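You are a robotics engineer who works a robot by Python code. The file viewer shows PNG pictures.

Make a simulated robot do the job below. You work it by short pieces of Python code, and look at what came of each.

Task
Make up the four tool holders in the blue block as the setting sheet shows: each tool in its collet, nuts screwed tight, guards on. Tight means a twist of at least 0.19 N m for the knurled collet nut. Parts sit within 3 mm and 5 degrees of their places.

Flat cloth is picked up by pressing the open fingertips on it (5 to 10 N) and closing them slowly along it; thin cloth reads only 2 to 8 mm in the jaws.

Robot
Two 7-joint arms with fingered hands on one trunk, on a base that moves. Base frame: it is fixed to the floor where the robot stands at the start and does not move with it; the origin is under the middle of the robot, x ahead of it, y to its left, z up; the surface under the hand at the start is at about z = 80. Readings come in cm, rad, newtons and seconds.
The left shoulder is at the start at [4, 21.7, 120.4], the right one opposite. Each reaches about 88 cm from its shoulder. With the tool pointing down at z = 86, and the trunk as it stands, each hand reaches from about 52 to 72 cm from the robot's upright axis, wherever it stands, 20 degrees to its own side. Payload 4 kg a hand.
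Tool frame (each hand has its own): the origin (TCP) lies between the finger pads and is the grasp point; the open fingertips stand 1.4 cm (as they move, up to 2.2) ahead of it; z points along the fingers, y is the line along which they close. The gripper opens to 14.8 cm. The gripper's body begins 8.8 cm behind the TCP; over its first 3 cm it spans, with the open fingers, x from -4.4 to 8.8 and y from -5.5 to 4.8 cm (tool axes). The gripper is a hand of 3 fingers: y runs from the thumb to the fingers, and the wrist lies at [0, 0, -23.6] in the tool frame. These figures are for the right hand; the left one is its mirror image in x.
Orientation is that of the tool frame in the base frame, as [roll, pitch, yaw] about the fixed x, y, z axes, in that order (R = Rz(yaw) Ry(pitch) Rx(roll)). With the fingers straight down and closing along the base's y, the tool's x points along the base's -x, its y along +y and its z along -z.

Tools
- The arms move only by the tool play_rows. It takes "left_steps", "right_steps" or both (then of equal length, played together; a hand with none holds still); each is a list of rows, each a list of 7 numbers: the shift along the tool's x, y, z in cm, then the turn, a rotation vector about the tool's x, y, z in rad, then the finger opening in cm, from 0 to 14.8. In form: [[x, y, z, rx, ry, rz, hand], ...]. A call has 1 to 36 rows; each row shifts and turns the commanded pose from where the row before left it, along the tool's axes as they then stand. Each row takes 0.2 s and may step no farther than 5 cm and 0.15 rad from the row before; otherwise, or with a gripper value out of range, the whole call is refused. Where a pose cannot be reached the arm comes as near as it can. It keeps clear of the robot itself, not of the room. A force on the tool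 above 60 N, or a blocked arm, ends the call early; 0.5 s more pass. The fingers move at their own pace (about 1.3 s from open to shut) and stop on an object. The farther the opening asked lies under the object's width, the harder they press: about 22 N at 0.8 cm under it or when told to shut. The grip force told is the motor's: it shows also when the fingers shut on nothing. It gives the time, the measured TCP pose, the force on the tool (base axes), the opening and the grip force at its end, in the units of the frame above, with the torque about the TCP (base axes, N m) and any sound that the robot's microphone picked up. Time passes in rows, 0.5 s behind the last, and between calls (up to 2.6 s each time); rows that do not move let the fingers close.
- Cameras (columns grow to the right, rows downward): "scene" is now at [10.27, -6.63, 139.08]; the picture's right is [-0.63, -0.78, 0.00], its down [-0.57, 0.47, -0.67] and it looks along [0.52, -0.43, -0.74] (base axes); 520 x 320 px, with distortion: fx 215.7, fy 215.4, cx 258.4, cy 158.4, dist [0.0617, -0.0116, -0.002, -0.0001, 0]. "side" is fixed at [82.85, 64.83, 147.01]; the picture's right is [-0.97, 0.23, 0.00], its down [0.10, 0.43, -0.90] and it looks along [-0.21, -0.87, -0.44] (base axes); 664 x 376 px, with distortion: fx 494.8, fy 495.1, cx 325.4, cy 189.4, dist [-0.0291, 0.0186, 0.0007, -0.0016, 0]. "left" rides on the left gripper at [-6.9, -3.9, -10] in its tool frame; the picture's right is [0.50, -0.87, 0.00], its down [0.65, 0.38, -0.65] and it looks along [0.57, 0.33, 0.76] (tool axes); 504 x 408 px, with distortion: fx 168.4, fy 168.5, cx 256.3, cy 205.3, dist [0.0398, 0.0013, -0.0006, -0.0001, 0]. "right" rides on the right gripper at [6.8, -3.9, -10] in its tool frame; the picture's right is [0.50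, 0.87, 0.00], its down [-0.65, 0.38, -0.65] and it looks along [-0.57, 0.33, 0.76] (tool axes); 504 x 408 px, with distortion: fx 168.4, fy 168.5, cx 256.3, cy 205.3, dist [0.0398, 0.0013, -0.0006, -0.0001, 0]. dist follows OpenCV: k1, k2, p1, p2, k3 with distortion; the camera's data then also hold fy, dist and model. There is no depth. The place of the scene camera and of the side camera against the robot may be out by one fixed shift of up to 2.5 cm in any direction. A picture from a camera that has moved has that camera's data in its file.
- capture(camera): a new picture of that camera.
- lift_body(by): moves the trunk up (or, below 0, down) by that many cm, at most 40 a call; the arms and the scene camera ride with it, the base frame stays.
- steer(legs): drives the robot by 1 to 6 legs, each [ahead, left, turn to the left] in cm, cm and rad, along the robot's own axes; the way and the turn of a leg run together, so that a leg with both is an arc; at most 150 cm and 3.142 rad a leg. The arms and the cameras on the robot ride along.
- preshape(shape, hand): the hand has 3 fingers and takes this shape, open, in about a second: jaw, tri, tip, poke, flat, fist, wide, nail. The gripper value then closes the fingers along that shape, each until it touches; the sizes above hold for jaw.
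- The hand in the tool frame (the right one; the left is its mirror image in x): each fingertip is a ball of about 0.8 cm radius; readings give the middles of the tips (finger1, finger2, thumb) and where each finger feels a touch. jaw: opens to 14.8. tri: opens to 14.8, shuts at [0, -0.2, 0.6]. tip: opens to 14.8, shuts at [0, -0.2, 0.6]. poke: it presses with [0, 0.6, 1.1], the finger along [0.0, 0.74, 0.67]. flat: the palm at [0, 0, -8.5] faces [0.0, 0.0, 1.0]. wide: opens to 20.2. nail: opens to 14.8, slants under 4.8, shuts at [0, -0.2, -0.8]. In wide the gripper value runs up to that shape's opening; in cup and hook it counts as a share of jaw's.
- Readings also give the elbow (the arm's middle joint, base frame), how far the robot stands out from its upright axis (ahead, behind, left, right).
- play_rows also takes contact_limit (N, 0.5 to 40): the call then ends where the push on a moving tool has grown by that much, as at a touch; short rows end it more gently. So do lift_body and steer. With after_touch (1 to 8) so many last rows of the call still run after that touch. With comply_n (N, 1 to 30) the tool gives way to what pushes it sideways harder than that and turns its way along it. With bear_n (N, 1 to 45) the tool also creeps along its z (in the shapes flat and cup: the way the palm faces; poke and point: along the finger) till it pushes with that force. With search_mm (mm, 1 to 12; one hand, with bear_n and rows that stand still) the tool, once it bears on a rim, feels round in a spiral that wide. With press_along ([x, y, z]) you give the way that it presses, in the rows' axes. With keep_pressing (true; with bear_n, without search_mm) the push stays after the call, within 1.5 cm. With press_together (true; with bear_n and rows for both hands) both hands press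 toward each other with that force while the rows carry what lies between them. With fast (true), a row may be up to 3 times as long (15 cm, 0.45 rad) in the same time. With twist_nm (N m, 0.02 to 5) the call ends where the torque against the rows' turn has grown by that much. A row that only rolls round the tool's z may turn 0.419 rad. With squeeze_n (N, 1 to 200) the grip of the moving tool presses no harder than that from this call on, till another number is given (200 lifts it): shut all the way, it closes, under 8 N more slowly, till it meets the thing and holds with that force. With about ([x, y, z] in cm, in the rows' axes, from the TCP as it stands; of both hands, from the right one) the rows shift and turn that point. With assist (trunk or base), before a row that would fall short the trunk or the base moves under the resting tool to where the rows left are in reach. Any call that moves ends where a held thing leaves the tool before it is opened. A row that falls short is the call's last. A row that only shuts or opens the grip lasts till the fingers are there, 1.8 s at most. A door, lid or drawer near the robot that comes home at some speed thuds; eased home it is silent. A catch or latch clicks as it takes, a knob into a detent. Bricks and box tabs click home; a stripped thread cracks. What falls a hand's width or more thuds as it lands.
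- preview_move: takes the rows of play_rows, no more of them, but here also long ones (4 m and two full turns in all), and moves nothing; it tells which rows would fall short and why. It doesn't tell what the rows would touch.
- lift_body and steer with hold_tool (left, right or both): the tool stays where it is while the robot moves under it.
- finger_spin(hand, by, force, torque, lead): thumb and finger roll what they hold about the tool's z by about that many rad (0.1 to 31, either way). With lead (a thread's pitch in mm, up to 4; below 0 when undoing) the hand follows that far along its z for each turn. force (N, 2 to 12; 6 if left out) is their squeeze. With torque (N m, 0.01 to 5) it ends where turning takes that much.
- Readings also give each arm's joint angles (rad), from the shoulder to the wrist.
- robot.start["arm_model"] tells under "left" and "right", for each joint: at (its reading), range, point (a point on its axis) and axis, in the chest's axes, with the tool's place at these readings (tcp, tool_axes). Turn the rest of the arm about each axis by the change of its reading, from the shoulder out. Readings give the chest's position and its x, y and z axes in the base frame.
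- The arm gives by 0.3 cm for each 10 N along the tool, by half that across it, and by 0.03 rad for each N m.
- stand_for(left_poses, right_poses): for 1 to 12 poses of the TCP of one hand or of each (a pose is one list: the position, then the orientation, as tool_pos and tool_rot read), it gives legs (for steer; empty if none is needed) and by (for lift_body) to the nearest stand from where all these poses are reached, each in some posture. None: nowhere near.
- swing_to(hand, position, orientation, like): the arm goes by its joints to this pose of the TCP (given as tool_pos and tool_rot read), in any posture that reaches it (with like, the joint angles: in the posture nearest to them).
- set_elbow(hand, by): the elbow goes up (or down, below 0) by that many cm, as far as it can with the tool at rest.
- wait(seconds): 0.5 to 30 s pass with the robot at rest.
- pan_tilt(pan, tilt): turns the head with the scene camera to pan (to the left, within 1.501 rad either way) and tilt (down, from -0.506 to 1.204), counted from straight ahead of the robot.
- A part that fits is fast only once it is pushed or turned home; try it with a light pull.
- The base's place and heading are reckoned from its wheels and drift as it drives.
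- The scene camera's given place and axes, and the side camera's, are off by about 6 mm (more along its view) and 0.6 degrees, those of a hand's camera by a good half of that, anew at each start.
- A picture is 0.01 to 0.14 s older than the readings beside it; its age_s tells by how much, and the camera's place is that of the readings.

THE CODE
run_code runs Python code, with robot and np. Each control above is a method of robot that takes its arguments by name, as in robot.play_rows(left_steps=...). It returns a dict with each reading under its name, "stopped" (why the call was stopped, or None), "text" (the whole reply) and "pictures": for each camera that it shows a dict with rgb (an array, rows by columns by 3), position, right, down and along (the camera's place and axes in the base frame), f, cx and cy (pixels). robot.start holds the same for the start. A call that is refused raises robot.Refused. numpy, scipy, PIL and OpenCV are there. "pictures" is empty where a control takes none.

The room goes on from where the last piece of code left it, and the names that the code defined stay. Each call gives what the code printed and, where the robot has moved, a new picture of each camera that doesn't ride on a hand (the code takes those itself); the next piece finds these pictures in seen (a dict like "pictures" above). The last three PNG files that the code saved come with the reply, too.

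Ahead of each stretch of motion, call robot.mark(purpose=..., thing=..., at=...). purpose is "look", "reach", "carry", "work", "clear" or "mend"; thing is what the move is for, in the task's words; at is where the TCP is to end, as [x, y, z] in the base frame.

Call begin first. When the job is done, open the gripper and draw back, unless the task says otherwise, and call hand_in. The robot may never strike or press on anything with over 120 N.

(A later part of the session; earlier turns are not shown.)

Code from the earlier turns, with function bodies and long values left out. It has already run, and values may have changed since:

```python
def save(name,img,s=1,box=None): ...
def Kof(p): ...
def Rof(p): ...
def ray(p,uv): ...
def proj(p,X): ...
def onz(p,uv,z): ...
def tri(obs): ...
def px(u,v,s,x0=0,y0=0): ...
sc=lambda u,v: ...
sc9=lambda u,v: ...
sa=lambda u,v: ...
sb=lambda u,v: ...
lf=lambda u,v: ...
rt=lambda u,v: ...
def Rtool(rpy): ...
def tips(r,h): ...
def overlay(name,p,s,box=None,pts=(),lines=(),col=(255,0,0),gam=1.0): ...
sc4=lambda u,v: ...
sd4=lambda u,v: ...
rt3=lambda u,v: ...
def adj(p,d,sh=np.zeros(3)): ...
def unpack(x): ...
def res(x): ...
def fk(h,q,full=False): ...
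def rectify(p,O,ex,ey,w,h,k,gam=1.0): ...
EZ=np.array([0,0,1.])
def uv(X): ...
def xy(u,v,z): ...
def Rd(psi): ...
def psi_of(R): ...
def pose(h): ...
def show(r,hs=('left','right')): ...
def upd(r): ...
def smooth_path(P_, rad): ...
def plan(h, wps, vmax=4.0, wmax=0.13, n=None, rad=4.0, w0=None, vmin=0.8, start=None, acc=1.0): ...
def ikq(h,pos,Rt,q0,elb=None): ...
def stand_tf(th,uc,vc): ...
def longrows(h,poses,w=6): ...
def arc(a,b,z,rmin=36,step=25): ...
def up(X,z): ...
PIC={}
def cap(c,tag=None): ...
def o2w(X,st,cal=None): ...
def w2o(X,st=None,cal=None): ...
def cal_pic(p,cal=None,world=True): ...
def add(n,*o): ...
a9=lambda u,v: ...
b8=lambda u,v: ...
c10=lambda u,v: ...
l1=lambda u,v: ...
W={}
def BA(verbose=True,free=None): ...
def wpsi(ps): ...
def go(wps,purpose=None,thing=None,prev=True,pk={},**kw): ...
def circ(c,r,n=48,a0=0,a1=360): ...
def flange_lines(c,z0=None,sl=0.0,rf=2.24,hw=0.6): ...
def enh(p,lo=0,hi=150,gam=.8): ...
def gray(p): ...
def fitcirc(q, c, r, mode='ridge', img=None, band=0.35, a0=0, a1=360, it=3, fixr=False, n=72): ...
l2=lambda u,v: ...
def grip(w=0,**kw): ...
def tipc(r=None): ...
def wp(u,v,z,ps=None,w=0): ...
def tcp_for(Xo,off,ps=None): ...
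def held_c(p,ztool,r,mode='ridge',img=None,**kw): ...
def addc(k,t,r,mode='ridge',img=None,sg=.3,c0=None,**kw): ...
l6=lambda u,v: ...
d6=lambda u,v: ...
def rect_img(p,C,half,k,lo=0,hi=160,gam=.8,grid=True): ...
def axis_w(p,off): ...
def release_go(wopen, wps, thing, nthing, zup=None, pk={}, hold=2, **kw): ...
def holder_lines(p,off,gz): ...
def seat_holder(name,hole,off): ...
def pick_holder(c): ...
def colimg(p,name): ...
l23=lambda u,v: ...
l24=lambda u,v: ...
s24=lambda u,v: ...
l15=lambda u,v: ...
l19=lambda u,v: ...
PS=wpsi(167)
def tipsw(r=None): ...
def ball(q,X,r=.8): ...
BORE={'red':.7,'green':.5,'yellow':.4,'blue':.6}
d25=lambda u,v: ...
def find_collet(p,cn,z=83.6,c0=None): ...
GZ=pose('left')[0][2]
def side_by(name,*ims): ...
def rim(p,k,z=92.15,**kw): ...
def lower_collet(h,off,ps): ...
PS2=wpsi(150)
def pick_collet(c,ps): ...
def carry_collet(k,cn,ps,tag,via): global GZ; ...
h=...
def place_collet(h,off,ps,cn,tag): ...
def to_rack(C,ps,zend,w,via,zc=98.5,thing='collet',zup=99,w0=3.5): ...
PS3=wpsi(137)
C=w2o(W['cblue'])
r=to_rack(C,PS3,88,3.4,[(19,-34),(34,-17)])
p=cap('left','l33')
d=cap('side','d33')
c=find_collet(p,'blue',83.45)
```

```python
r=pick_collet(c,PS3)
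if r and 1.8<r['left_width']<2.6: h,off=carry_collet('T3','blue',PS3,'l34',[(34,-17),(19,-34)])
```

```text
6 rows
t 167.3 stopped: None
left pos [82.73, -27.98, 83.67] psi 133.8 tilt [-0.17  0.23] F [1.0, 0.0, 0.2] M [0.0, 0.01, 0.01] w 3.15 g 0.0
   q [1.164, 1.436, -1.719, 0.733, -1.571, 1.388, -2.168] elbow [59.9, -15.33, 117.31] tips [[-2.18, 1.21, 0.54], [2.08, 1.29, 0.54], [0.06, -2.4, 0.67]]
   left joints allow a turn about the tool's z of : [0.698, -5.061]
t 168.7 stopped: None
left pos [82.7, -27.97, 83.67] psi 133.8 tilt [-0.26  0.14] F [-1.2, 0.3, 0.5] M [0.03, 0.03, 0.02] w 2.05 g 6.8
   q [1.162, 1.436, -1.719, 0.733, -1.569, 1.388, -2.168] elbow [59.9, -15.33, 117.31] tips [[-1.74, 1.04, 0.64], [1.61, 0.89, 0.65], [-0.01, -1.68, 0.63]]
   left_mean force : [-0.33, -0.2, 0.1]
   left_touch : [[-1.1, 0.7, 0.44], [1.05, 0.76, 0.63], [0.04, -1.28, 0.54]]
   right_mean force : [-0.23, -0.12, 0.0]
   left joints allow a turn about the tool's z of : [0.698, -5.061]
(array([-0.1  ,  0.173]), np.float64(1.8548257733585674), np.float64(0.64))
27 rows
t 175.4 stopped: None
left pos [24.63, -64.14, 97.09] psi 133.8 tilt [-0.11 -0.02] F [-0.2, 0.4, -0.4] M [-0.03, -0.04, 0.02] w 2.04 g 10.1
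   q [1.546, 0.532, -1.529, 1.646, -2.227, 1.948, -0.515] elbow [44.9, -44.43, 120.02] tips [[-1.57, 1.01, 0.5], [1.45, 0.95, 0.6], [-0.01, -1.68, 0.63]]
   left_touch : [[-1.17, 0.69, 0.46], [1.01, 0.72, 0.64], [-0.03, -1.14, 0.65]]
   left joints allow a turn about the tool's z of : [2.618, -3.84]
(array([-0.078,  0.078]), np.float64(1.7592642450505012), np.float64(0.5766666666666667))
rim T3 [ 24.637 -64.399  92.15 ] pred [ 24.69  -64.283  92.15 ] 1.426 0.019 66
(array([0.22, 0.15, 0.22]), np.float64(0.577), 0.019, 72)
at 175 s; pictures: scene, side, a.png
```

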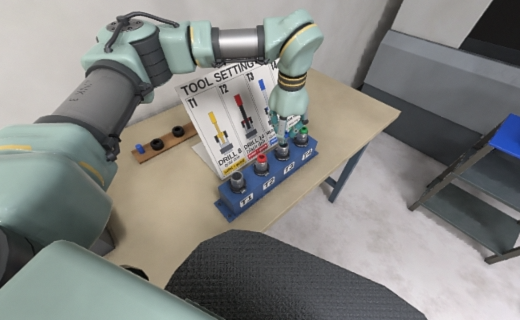

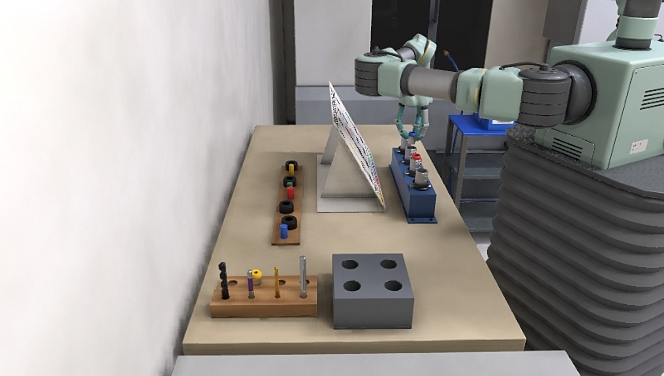

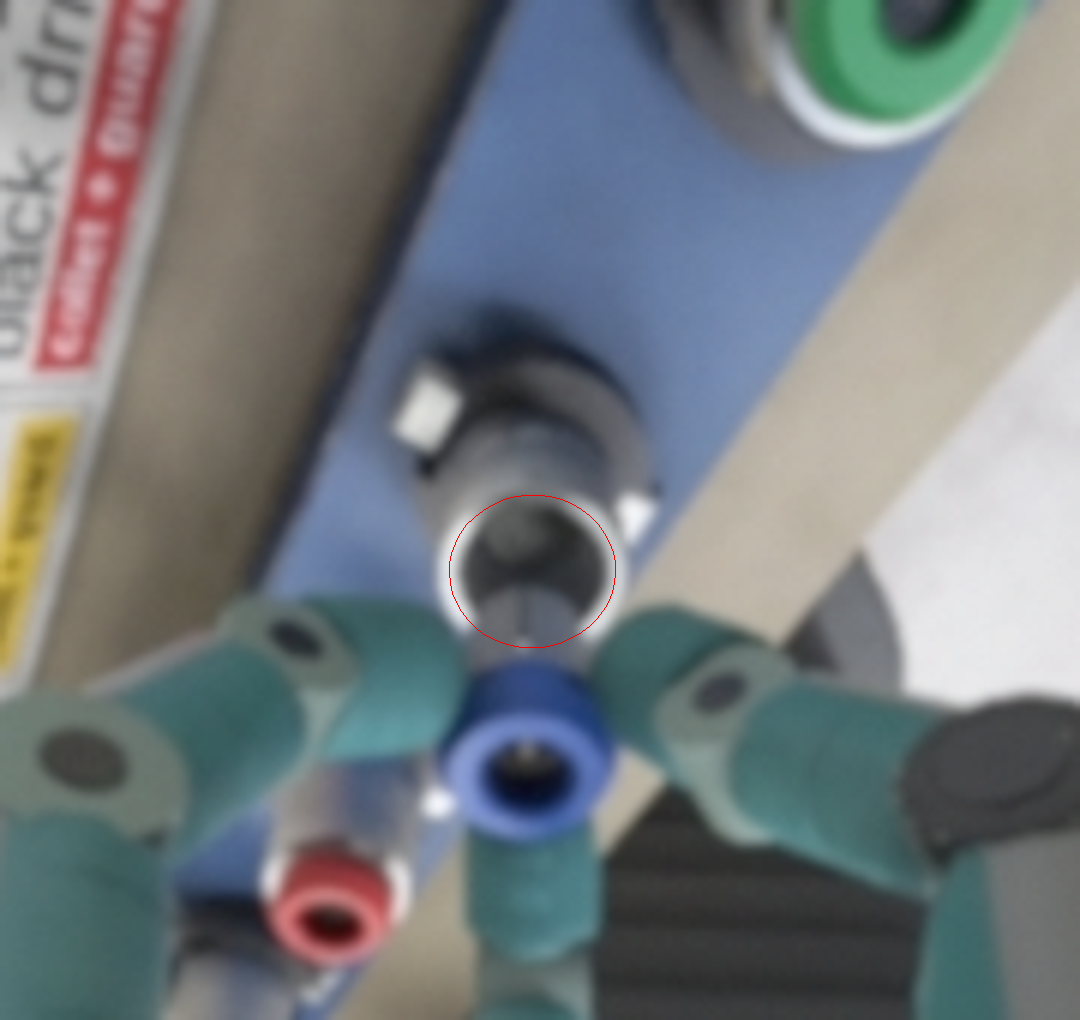

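```python
ok=place_collet(h,[.08,.1],PS3,'blue','l35')
if ok:
    PS2=wpsi(150); C=w2o(W['cyellow']); r=to_rack(C,PS2,88,3.4,[(19,-34),(32,-17)])
    p=cap('left','l36'); c=find_collet(p,'yellow',83.45); print(C)
    overlay('b.png',cal_pic(p),3,(100,30,410,280),gam=.8)
```

```text
11 rows
t 178.0 stopped: stopped in row 10 (left hand): the force on the tool changed by as much as was asked; the commanded pose now lies on the row's line, as far along as the tool got
left pos [24.5, -64.58, 93.86] psi 133.8 tilt [-0.09  0.15] F [0.5, 1.3, -1.0] M [-0.01, 0.02, 0.0] w 2.06 g 10.4
   q [1.491, 0.52, -1.545, 1.616, -2.248, 1.892, -0.504] elbow [44.66, -44.67, 118.49] tips [[-1.57, 1.01, 0.5], [1.62, 0.89, 0.58], [-0.01, -1.68, 0.63]]
   left_touch : [[-1.09, 0.79, 0.44], [1.12, 0.63, 0.77], [0.03, -1.23, 0.58]]
   left joints allow a turn about the tool's z of : [2.618, -3.84]
   stopped in row 10 (left hand) : the force on the tool changed by as much as was asked; the commanded pose now lies on the row's line, as far along as the tool got
t 179.2 stopped: None
left pos [24.45, -64.57, 93.9] psi 133.8 tilt [-0.11 -0.02] F [-0.2, -0.6, 0.1] M [0.01, 0.03, -0.04] w 3.43 g 0.0
   q [1.489, 0.52, -1.543, 1.618, -2.25, 1.89, -0.501] elbow [44.66, -44.67, 118.49] tips [[-2.15, 1.33, 0.48], [2.2, 1.25, 0.58], [-0.02, -2.46, 0.61]]
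   left_mean force : [-0.04, -0.02, -0.25]
   right_mean force : [0.03, 0.27, 0.26]
   left joints allow a turn about the tool's z of : [2.618, -3.84]
bore at [ 24.668 -64.317  93.15 ] rim was [ 24.637 -64.399  92.15 ]
23 rows
t 185.2 stopped: None
left pos [77.72, -26.4, 88.15] psi 147.1 tilt [-0.02 -0.03] F [-0.4, 0.0, -0.8] M [0.02, 0.03, -0.01] w 3.38 g 0.2
   q [1.384, 1.677, -1.74, 1.229, -1.854, 1.473, -1.665] elbow [59.34, -7.23, 120.35] tips [[-2.15, 1.33, 0.48], [2.13, 1.35, 0.56], [-0.02, -2.46, 0.61]]
   left joints allow a turn about the tool's z of : [1.222, -4.538]
bore yellow [ 77.756 -26.496  83.45 ] 0.36 0.029
[ 77.716 -26.512  83.538]
at 185 s; pictures: scene, side, a.png, b.png
```

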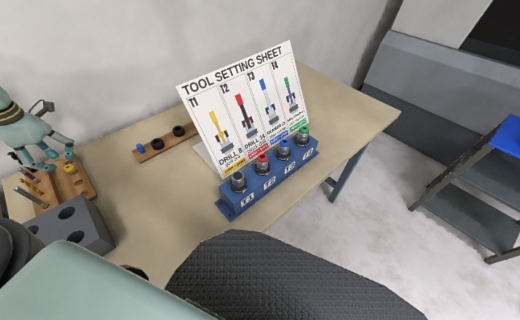

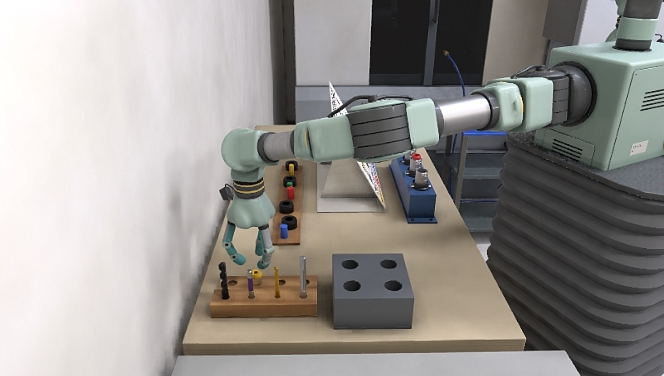

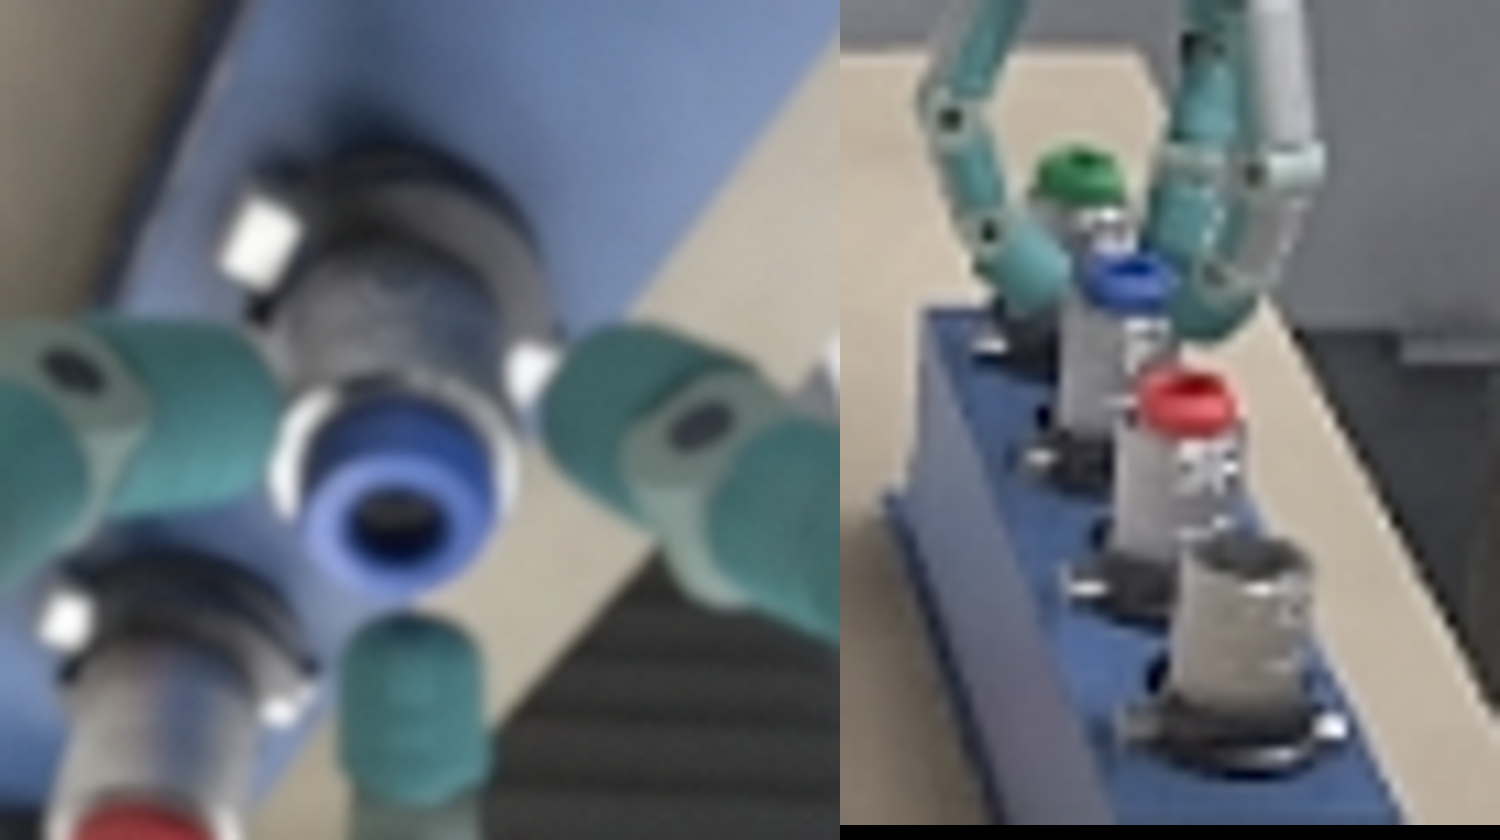

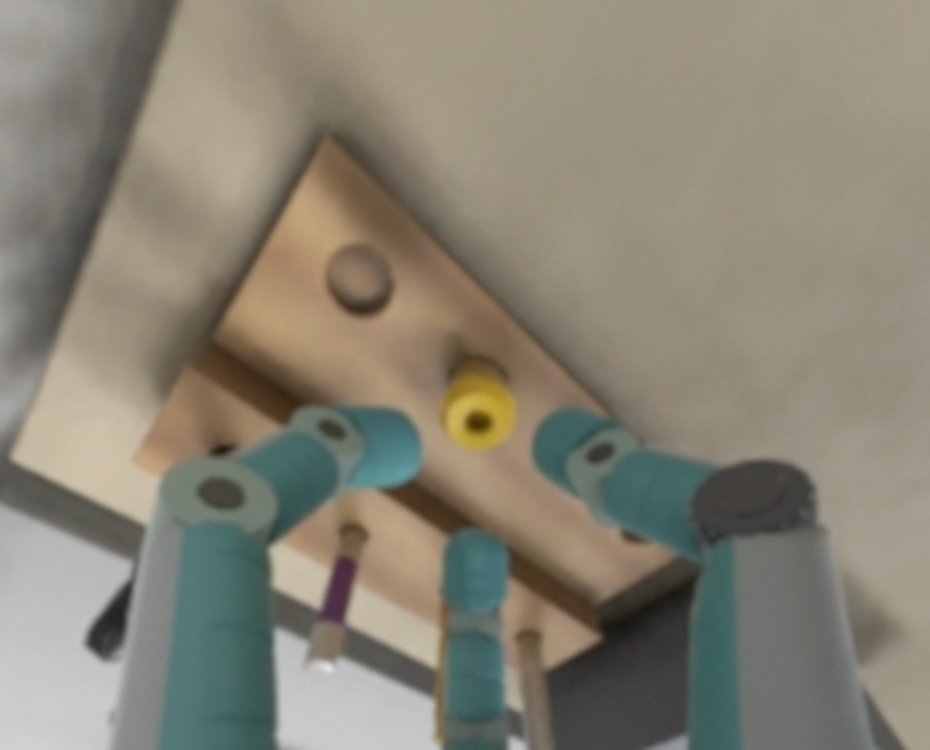

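```python
r=pick_collet(c,PS2)
if r and 1.8<r['left_width']<2.6: h,off=carry_collet('T1','yellow',PS2,'l37',[(32,-17),(20,-33)])
```

```text
6 rows
t 187.6 stopped: None
left pos [77.62, -26.45, 83.64] psi 147.1 tilt [-0.02 -0.03] F [0.2, -0.2, 0.4] M [0.01, 0.0, -0.01] w 3.16 g 0.1
   q [1.314, 1.623, -1.848, 1.176, -1.688, 1.278, -1.628] elbow [59.26, -9.05, 119.62] tips [[-2.08, 1.18, 0.59], [2.13, 1.35, 0.56], [0.02, -2.41, 0.61]]
   left joints allow a turn about the tool's z of : [1.222, -4.538]
t 188.7 stopped: None
left pos [77.62, -26.48, 83.6] psi 146.9 tilt [-0.   -0.11] F [-0.4, 0.0, -0.2] M [-0.02, -0.03, 0.03] w 1.91 g 7.1
   q [1.314, 1.621, -1.85, 1.175, -1.686, 1.276, -1.628] elbow [59.26, -9.05, 119.62] tips [[-1.6, 0.9, 0.67], [1.49, 0.91, 0.65], [0.03, -1.71, 0.57]]
   left_mean force : [-0.05, -0.21, 0.24]
   left_touch : [[-1.07, 0.76, 0.62], [1.09, 0.56, 0.53], [0.02, -1.33, 0.6]]
   right_mean force : [0.06, 0.2, 0.27]
   left joints allow a turn about the tool's z of : [1.222, -4.538]
(array([-0.052,  0.053]), np.float64(1.764540718115924), np.float64(0.63))
23 rows
t 194.6 stopped: None
left pos [29.1, -47.86, 96.8] psi 146.9 tilt [ 0.13 -0.12] F [-0.1, 0.6, -1.5] M [-0.03, 0.04, -0.01] w 1.91 g 9.4
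   q [1.487, 0.892, -1.477, 2.292, -2.251, 1.991, -0.024] elbow [54.03, -34.79, 119.06] tips [[-1.46, 0.88, 0.63], [1.49, 0.91, 0.65], [0.03, -1.71, 0.57]]
   left_touch : [[-1.07, 0.62, 0.46], [1.15, 0.57, 0.55], [0.09, -1.31, 0.49]]
   left joints allow a turn about the tool's z of : [3.142, -3.491]
(array([0.024, 0.01 ]), np.float64(1.7201486568315085), np.float64(0.6166666666666667))
rim T1 [ 29.057 -47.98   92.15 ] pred [ 29.251 -47.942  92.15 ] 1.399 0.012 70
(array([0.15, 0.04, 0.15]), np.float64(0.335), 0.015, 72)
at 195 s; pictures: scene, side, a.png
```

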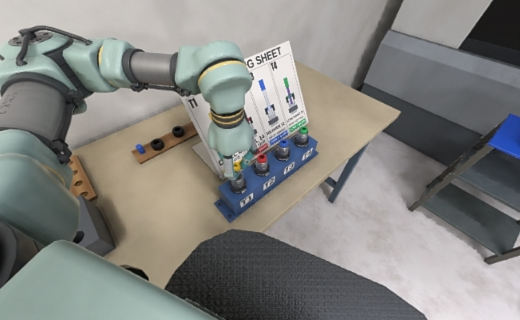

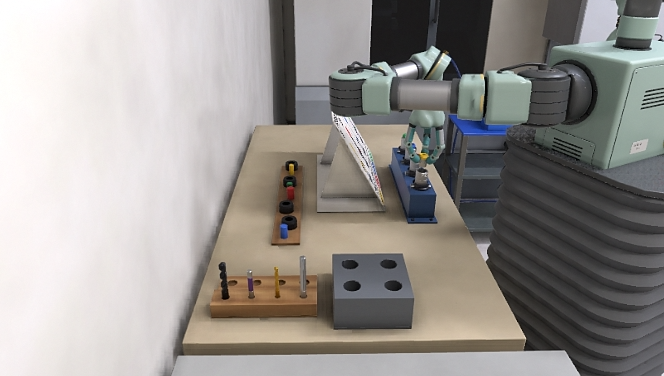

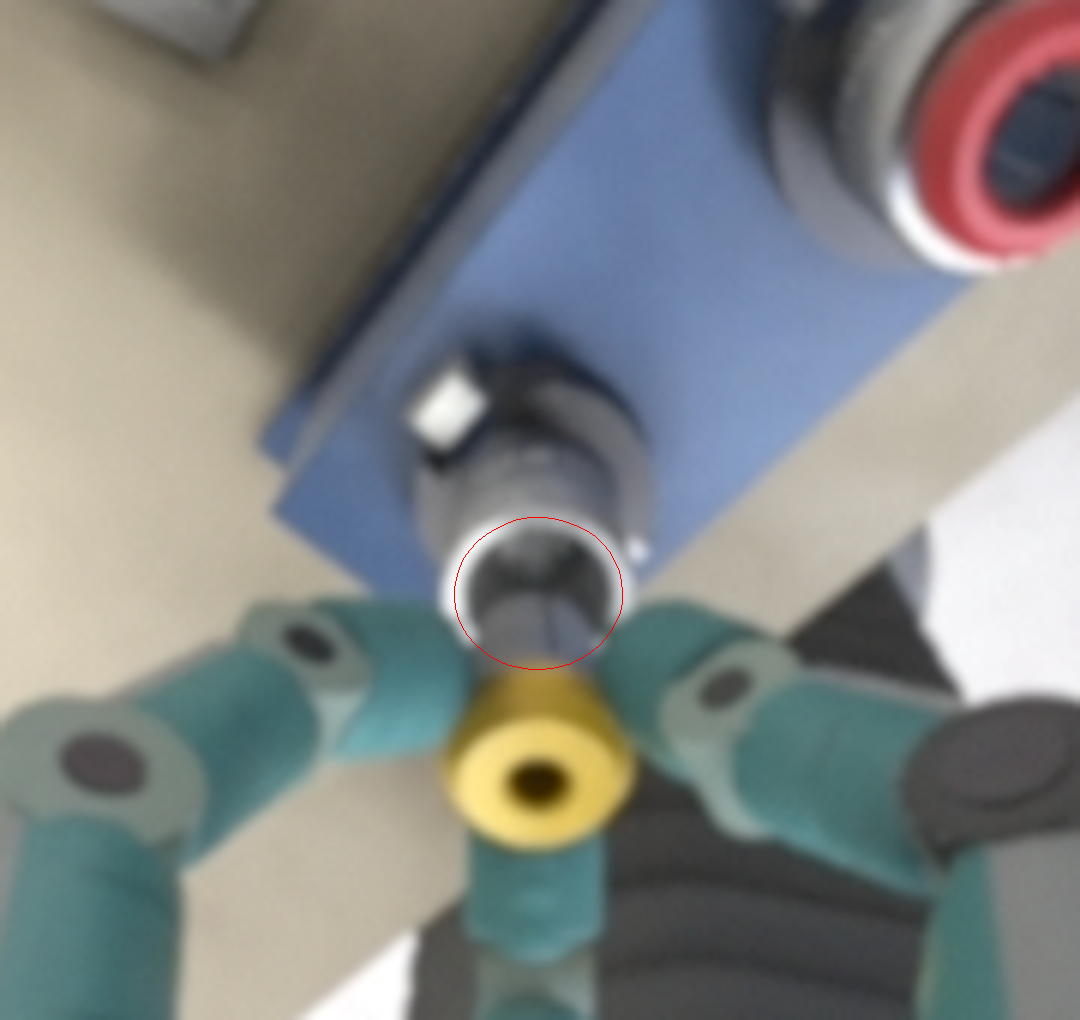

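```python
ok=place_collet(h,[.08,.03],PS2,'yellow','l38')
if ok:
    C=w2o(W['tviolet']); r=to_rack(C,PS,92,2.5,[(20,-33),(33,-14)],zc=99,thing='violet tool')
    p=cap('left','l39'); d=cap('side','d39')
    def vline(X,z0,z1,r_,q):
        X=np.array(X); v=X-q['position']; n=np.cross(v,EZ); n/=np.linalg.norm(n)
        return [np.array([[*(X+s*r_*n)[:2],z] for z in np.linspace(z0,z1,12)]) for s in (-1,1)]
    q=cal_pic(p); X=W['tviolet']
    side_by('b.png',overlay(None,q,7,(190,100,330,240),gam=.8,lines=[circ(X,.5),circ([X[0],X[1],83.15],.6)]),overlay(None,cal_pic(d),8,(210,200,290,310),gam=.8))
```

```text
10 rows
t 197.1 stopped: stopped in row 10 (left hand): the force on the tool changed by as much as was asked; the commanded pose now lies on the row's line, as far along as the tool got
left pos [29.09, -47.99, 93.72] psi 146.8 tilt [0.   0.11] F [-1.3, 1.5, 1.2] M [0.04, 0.01, 0.01] w 1.99 g 10.3
   q [1.421, 0.89, -1.508, 2.278, -2.307, 1.939, -0.01] elbow [53.58, -34.95, 117.32] tips [[-1.57, 0.83, 0.61], [1.49, 0.91, 0.65], [0.03, -1.71, 0.57]]
   left_touch : [[-1.09, 0.58, 0.47], [1.04, 0.57, 0.67], [0.08, -1.24, 0.44]]
   left joints allow a turn about the tool's z of : [3.316, -3.491]
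   stopped in row 10 (left hand) : the force on the tool changed by as much as was asked; the commanded pose now lies on the row's line, as far along as the tool got
t 199.0 stopped: None
left pos [29.09, -48.11, 93.62] psi 146.8 tilt [ 0.07 -0.  ] F [-0.3, -0.1, -0.1] M [-0.06, 0.01, -0.02] w 3.51 g 0.0
   q [1.419, 0.892, -1.51, 2.274, -2.311, 1.936, -0.012] elbow [53.75, -34.69, 117.37] tips [[-2.23, 1.28, 0.61], [2.21, 1.3, 0.6], [-0.05, -2.64, 0.58]]
   left_mean force : [-0.12, 0.37, 0.35]
   right_mean force : [0.22, 0.2, -0.01]
   left joints allow a turn about the tool's z of : [3.316, -3.491]
bore at [ 29.011 -47.836  93.15 ] rim was [ 29.057 -47.98   92.15 ]
20 rows
t 204.1 stopped: None
left pos [79.75, -19.6, 92.28] psi 163.6 tilt [0.08 0.07] F [0.0, -0.2, 0.1] M [0.01, -0.03, 0.02] w 2.61 g 0.1
   q [1.499, 1.81, -1.703, 1.197, -1.981, 1.658, -1.593] elbow [57.42, -3.0, 121.05] tips [[-1.76, 1.01, 0.5], [1.77, 1.09, 0.58], [-0.02, -2.08, 0.65]]
   left joints allow a turn about the tool's z of : [1.396, -4.712]
at 204 s; pictures: scene, side, a.png, b.png
```

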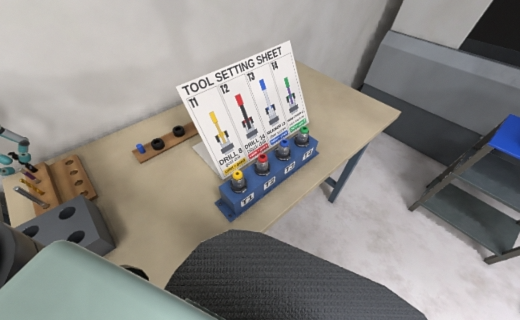

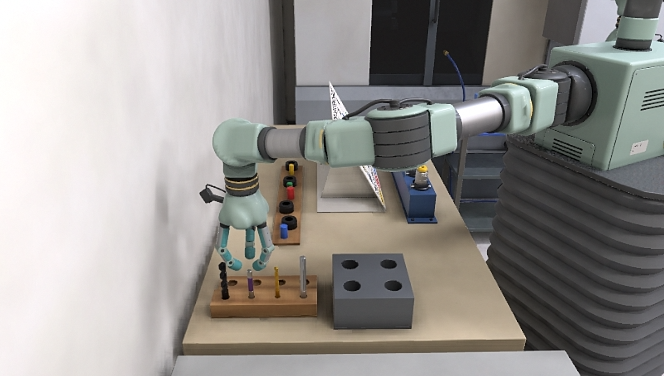

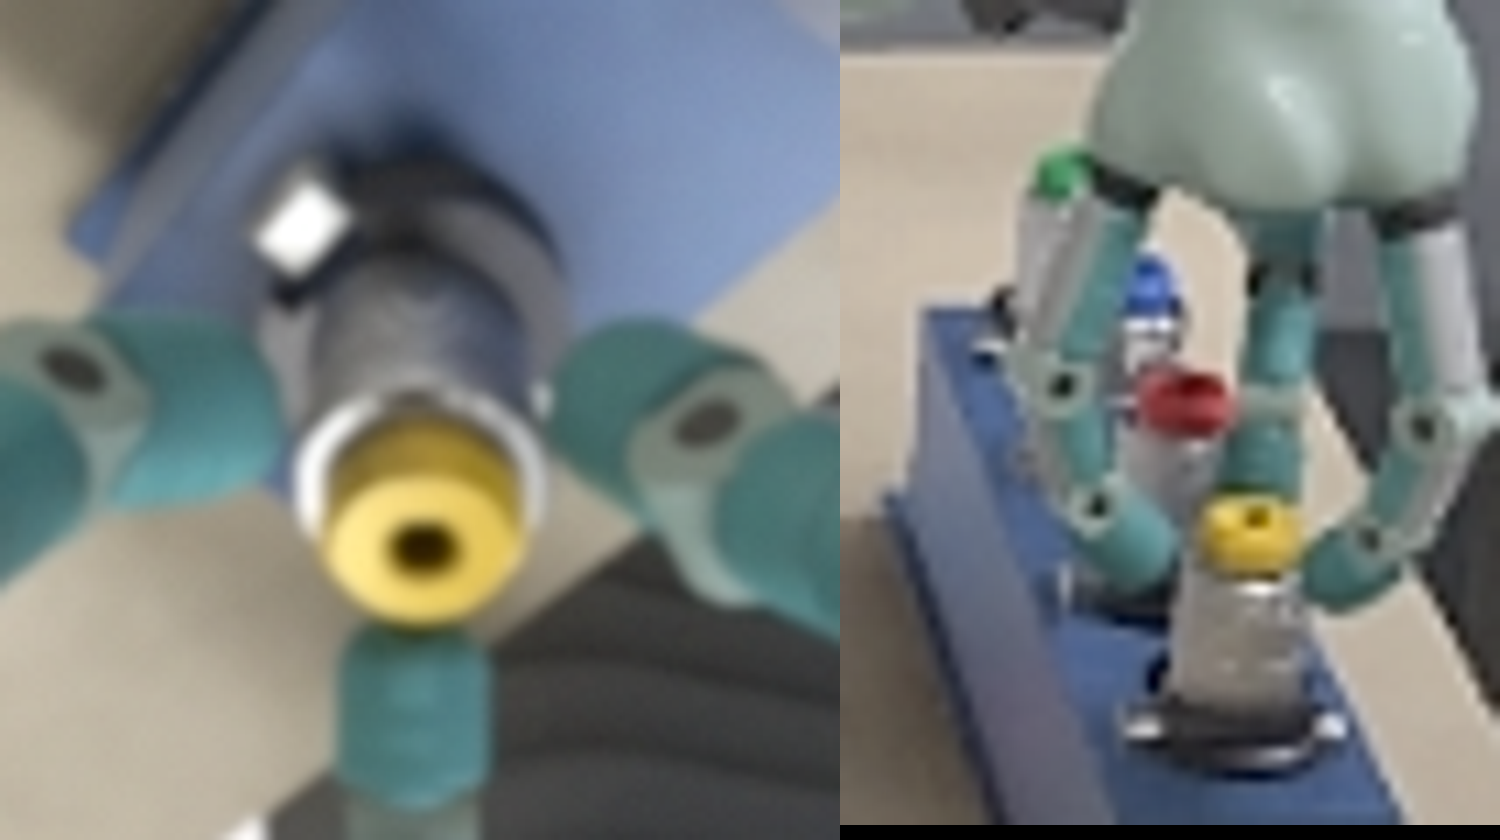

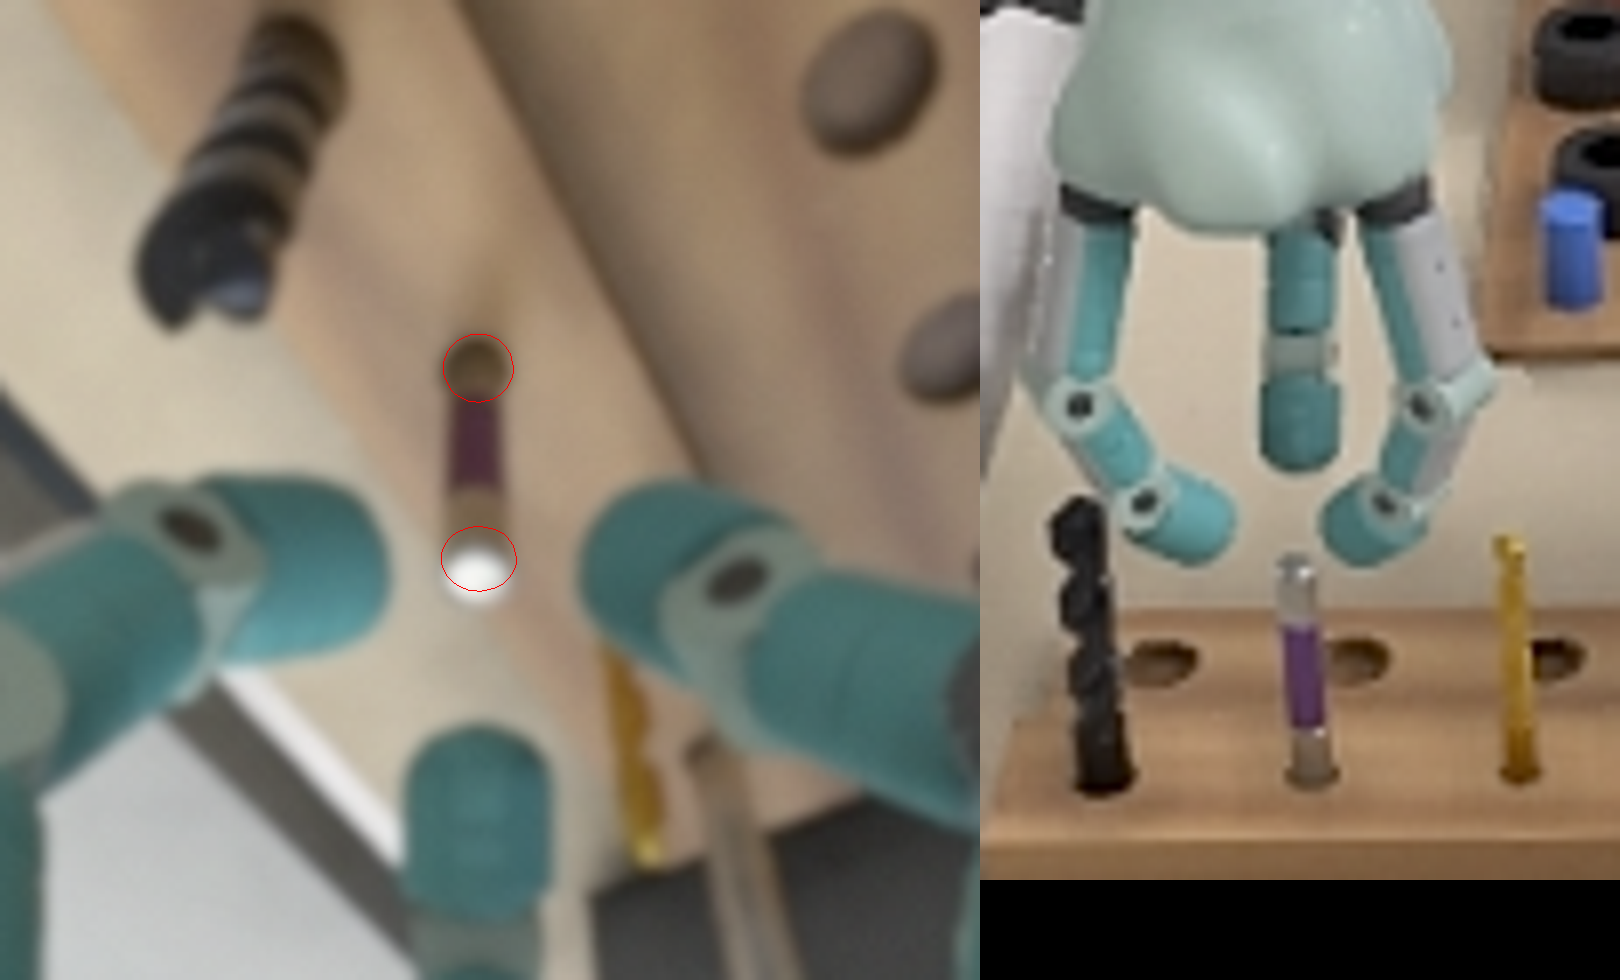

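```python
def pick_tool(c,ps,zg,w,thing):
    Tt=tcp_for(c,[0,0],ps); z0=pose('left')[0][2]
    r=go([(Tt[0],Tt[1],z0-1.5,ps,w),(Tt[0],Tt[1],zg,ps,w)],'reach',thing,pk=dict(vmax=1.2,rad=.8,vmin=.4,acc=.4),contact_limit=4)
    return r
q=cal_pic(PIC['l39'],world=False); c=onz(q,px(477,372,7,190,100),83.15); print(c,onz(q,px(476,577,7,190,100),89.3))
r=pick_tool(c,PS,86.4,2.4,'violet tool')
p=cap('left','l40'); d=cap('side','d40'); q=cal_pic(p)
A=overlay(None,q,7,(200,120,320,260),gam=.8,lines=[circ(o2w([*pose('left')[0][:2],z],2),.5) for z in [83.15,85.8,89.3]])
if r['stopped'] is None:
    r=upd(robot.play_rows(left_steps=[[0,0,0,0,0,0,0]]*3,squeeze_n=7)); show(r,('left',)); print(tipc())
p=cap('left','l41'); d=cap('side','d41'); q=cal_pic(p)
side_by('a.png',A,overlay(None,q,7,(200,120,320,260),gam=.8,lines=[circ(o2w([*pose('left')[0][:2],z],2),.5) for z in [83.15,85.8,89.3]]))
side_by('b.png',overlay(None,cal_pic(PIC['d40']),12,(220,245,285,310),gam=.8),overlay(None,cal_pic(d),12,(220,245,285,310),gam=.8))
```

```text
[ 79.698 -19.333  83.15 ] [ 79.593 -19.201  89.3  ]
7 rows
t 207.0 stopped: None
left pos [79.9, -19.31, 86.22] psi 164.2 tilt [0.04 0.14] F [-0.9, -0.4, 0.3] M [0.0, 0.0, -0.01] w 2.47 g 0.0
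   q [1.515, 1.758, -1.95, 1.134, -1.768, 1.401, -1.527] elbow [58.35, -4.38, 119.89] tips [[-1.69, 1.03, 0.59], [1.74, 0.93, 0.57], [-0.04, -2.06, 0.64]]
   left joints allow a turn about the tool's z of : [1.396, -4.538]
t 208.9 stopped: None
left pos [79.9, -19.29, 86.2] psi 164.2 tilt [0.04 0.14] F [-0.2, -0.2, 0.6] M [-0.01, 0.03, 0.02] w 0.55 g 5.3
   q [1.515, 1.758, -1.95, 1.134, -1.768, 1.4, -1.527] elbow [58.35, -4.38, 119.89] tips [[-0.87, 0.57, 0.58], [0.97, 0.6, 0.61], [0.06, -0.94, 0.61]]
   left_mean force : [-0.13, -0.21, -0.1]
   left_touch : [[-0.29, 0.19, 0.58], [0.51, 0.29, 0.62], [0.06, -0.55, 0.67]]
   right_mean force : [0.2, -0.03, -0.09]
   left joints allow a turn about the tool's z of : [1.396, -4.538]
(array([0.058, 0.1  ]), np.float64(1.040103130663605), np.float64(0.6))
at 209 s; pictures: scene, side, a.png, b.png
```

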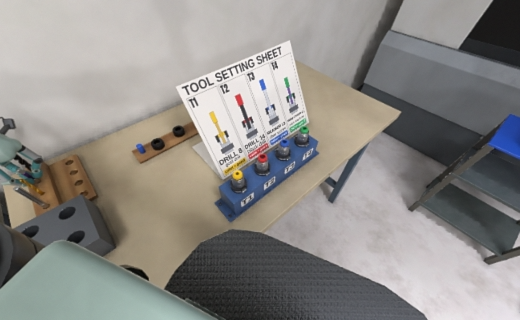

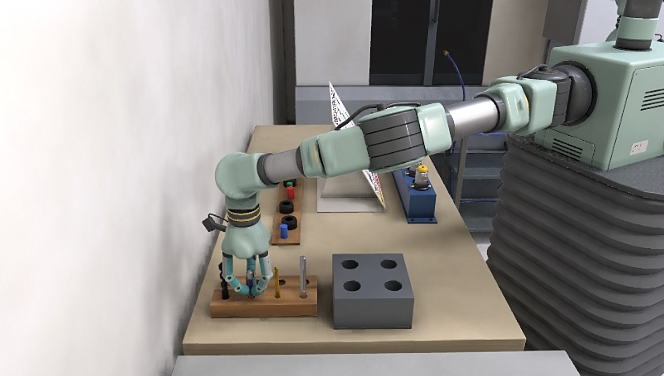

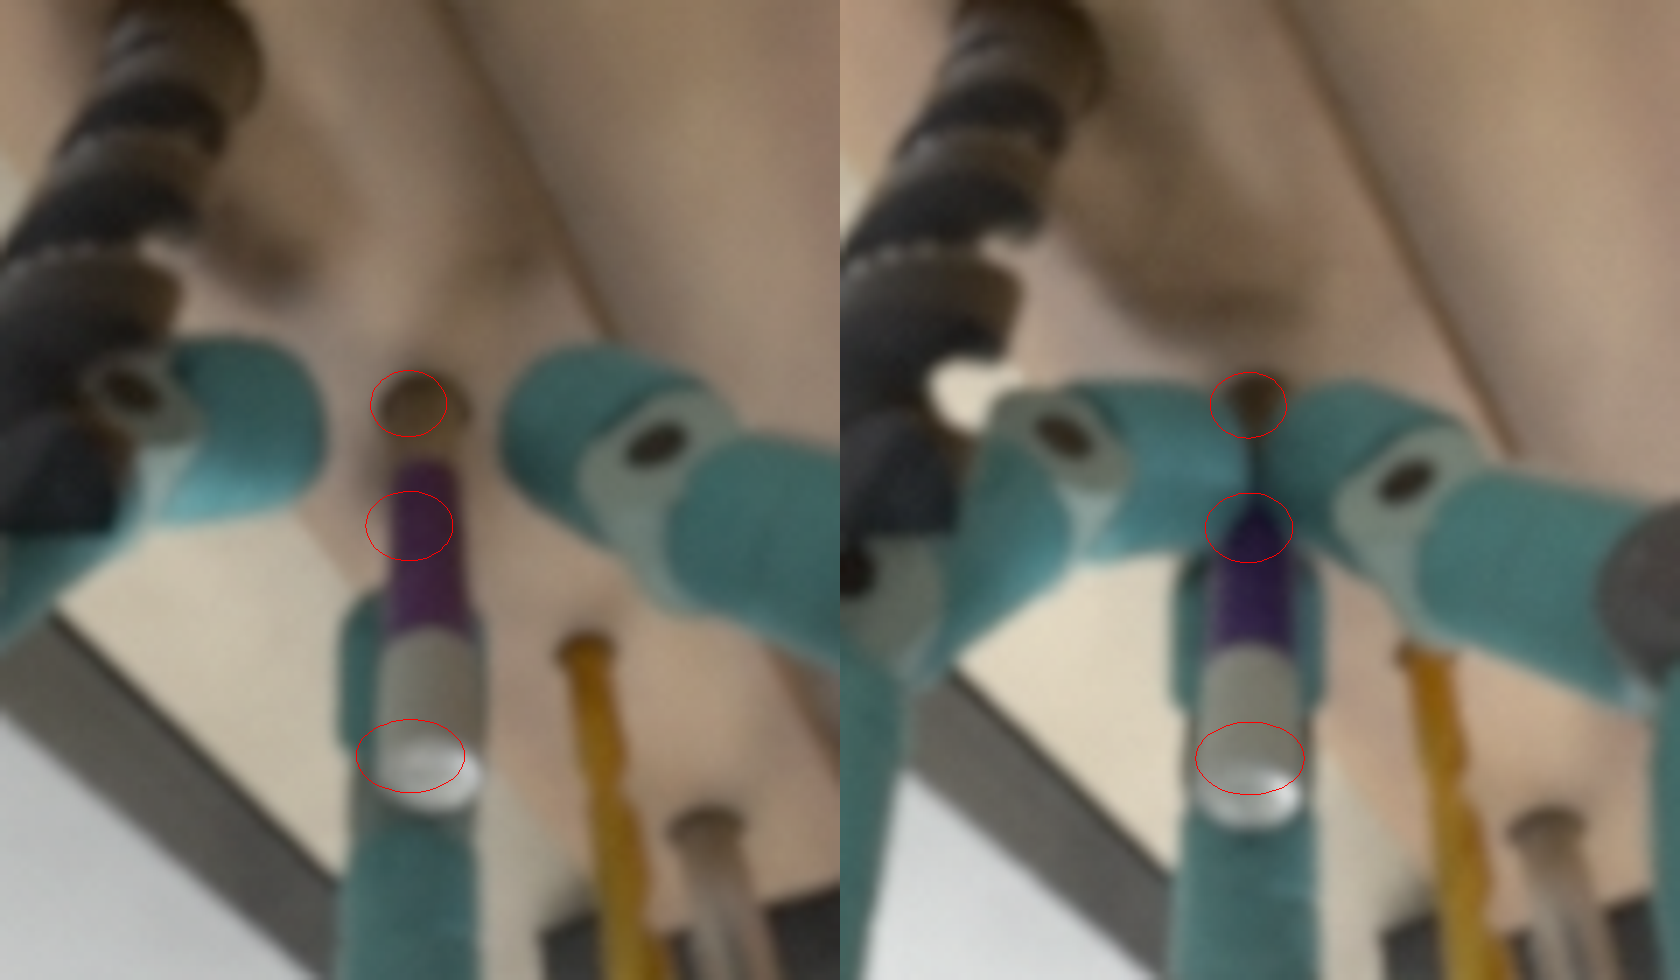

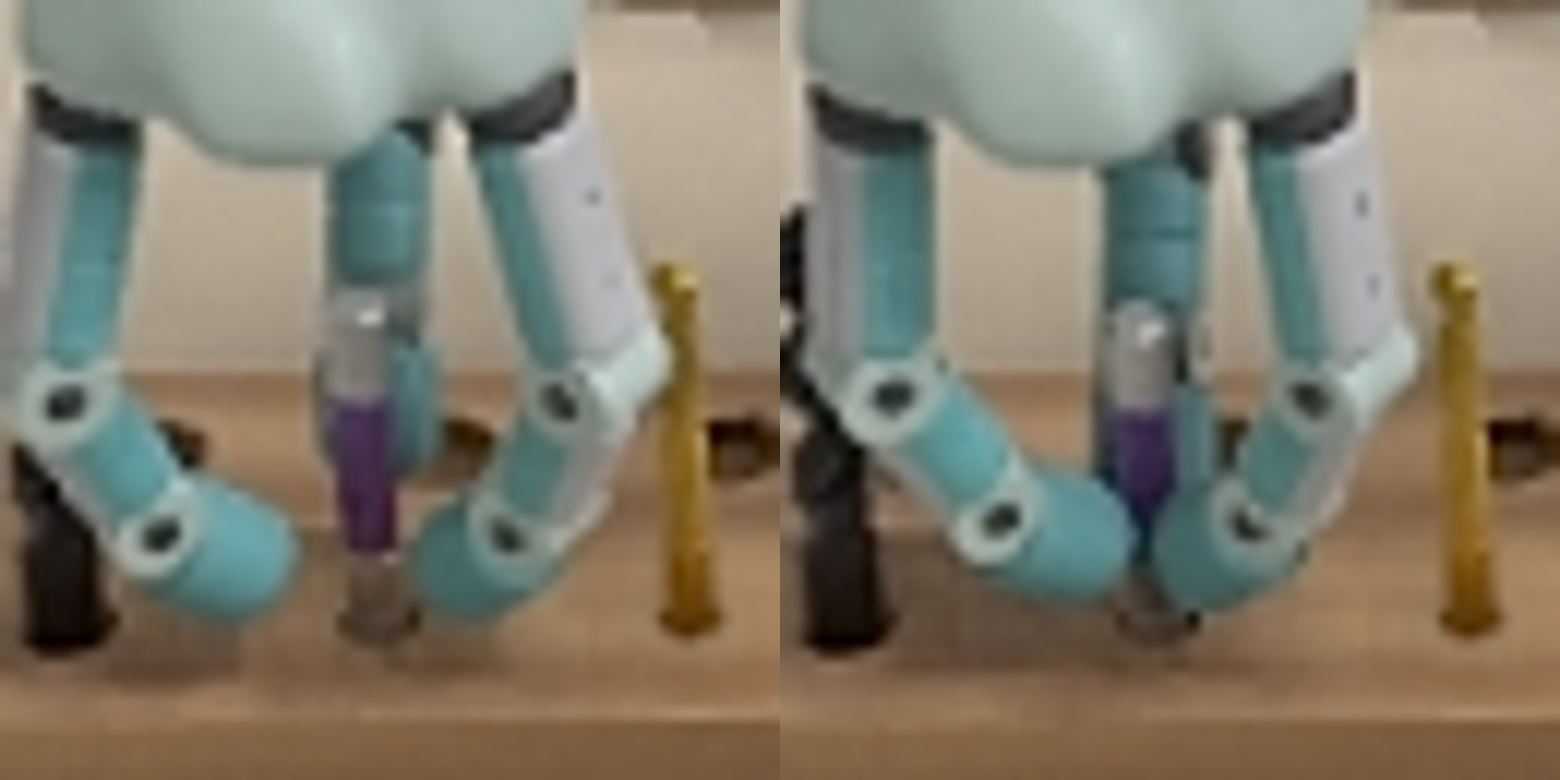

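```python
HO={'T4':np.array([22.42,-72.44,93.15]),'T3':np.array([24.65,-64.36,93.15]),'T2':np.array([26.8,-56.15,93.15]),'T1':np.array([29.04,-47.93,93.15])}
def carry_tool(k,ps,via,thing,zh,zc):
    global GZ
    GZ=pose('left')[0][2]; Tt=tcp_for(HO[k],tipc()[0],ps); p0,R0=pose('left'); ps0=psi_of(R0); n=len(via)
    return go([(p0[0],p0[1],98,ps0,0)]+[wp(u,v,zc,ps0+(ps-ps0)*(i+1)/n,0) for i,(u,v) in enumerate(via)]+[(Tt[0],Tt[1],zc+.7,ps,0),(Tt[0],Tt[1],zh,ps,0)],'carry',thing,pk=dict(vmax=4,rad=[4]+[8]*n+[2],acc=.5,vmin=.4),squeeze_n=12)
r=carry_tool('T4',PS,[(32,-15),(19,-34)],'violet tool',100.2,101.8)
p=cap('left','l42'); d=cap('side','d42'); s=cap('scene','s42'); print(tipc())
def axis_lines(p,off,zs,r_): return [circ(o2w(p['tp']+p['tR']@np.array([off[0],off[1],z]),p['stand']),r_) for z in zs]
L=axis_lines(p,tipc()[0],[GZ-80.3,GZ-89.5],.5)+[circ(o2w(HO['T4'],2),.5)]
side_by('a.png',overlay(None,cal_pic(p),9,(220,115,300,245),gam=.8),overlay(None,cal_pic(p),9,(220,115,300,245),gam=.8,lines=L))
side_by('b.png',overlay(None,cal_pic(d),16,(390,95,430,155),gam=.8,lines=L),overlay(None,cal_pic(s),16,(285,90,330,150),gam=.8,lines=L))
```

```text
31 rows
t 216.6 stopped: None
left pos [22.4, -72.32, 100.44] psi 163.5 tilt [-0.15 -0.29] F [0.3, 0.8, 0.0] M [0.0, -0.01, -0.02] w 0.58 g 12.0
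   q [1.606, 0.311, -1.511, 1.197, -2.236, 2.011, -0.253] elbow [37.99, -48.52, 122.27] tips [[-0.84, 0.52, 0.49], [1.07, 0.56, 0.49], [0.04, -0.91, 0.52]]
   left_touch : [[-0.28, 0.29, 0.53], [0.61, 0.37, 0.46], [0.12, -0.5, 0.56]]
   left joints allow a turn about the tool's z of : [2.793, -3.491]
(array([0.124, 0.127]), np.float64(1.0406096472514563), np.float64(0.5))
at 217 s; pictures: scene, side, a.png, b.png
```

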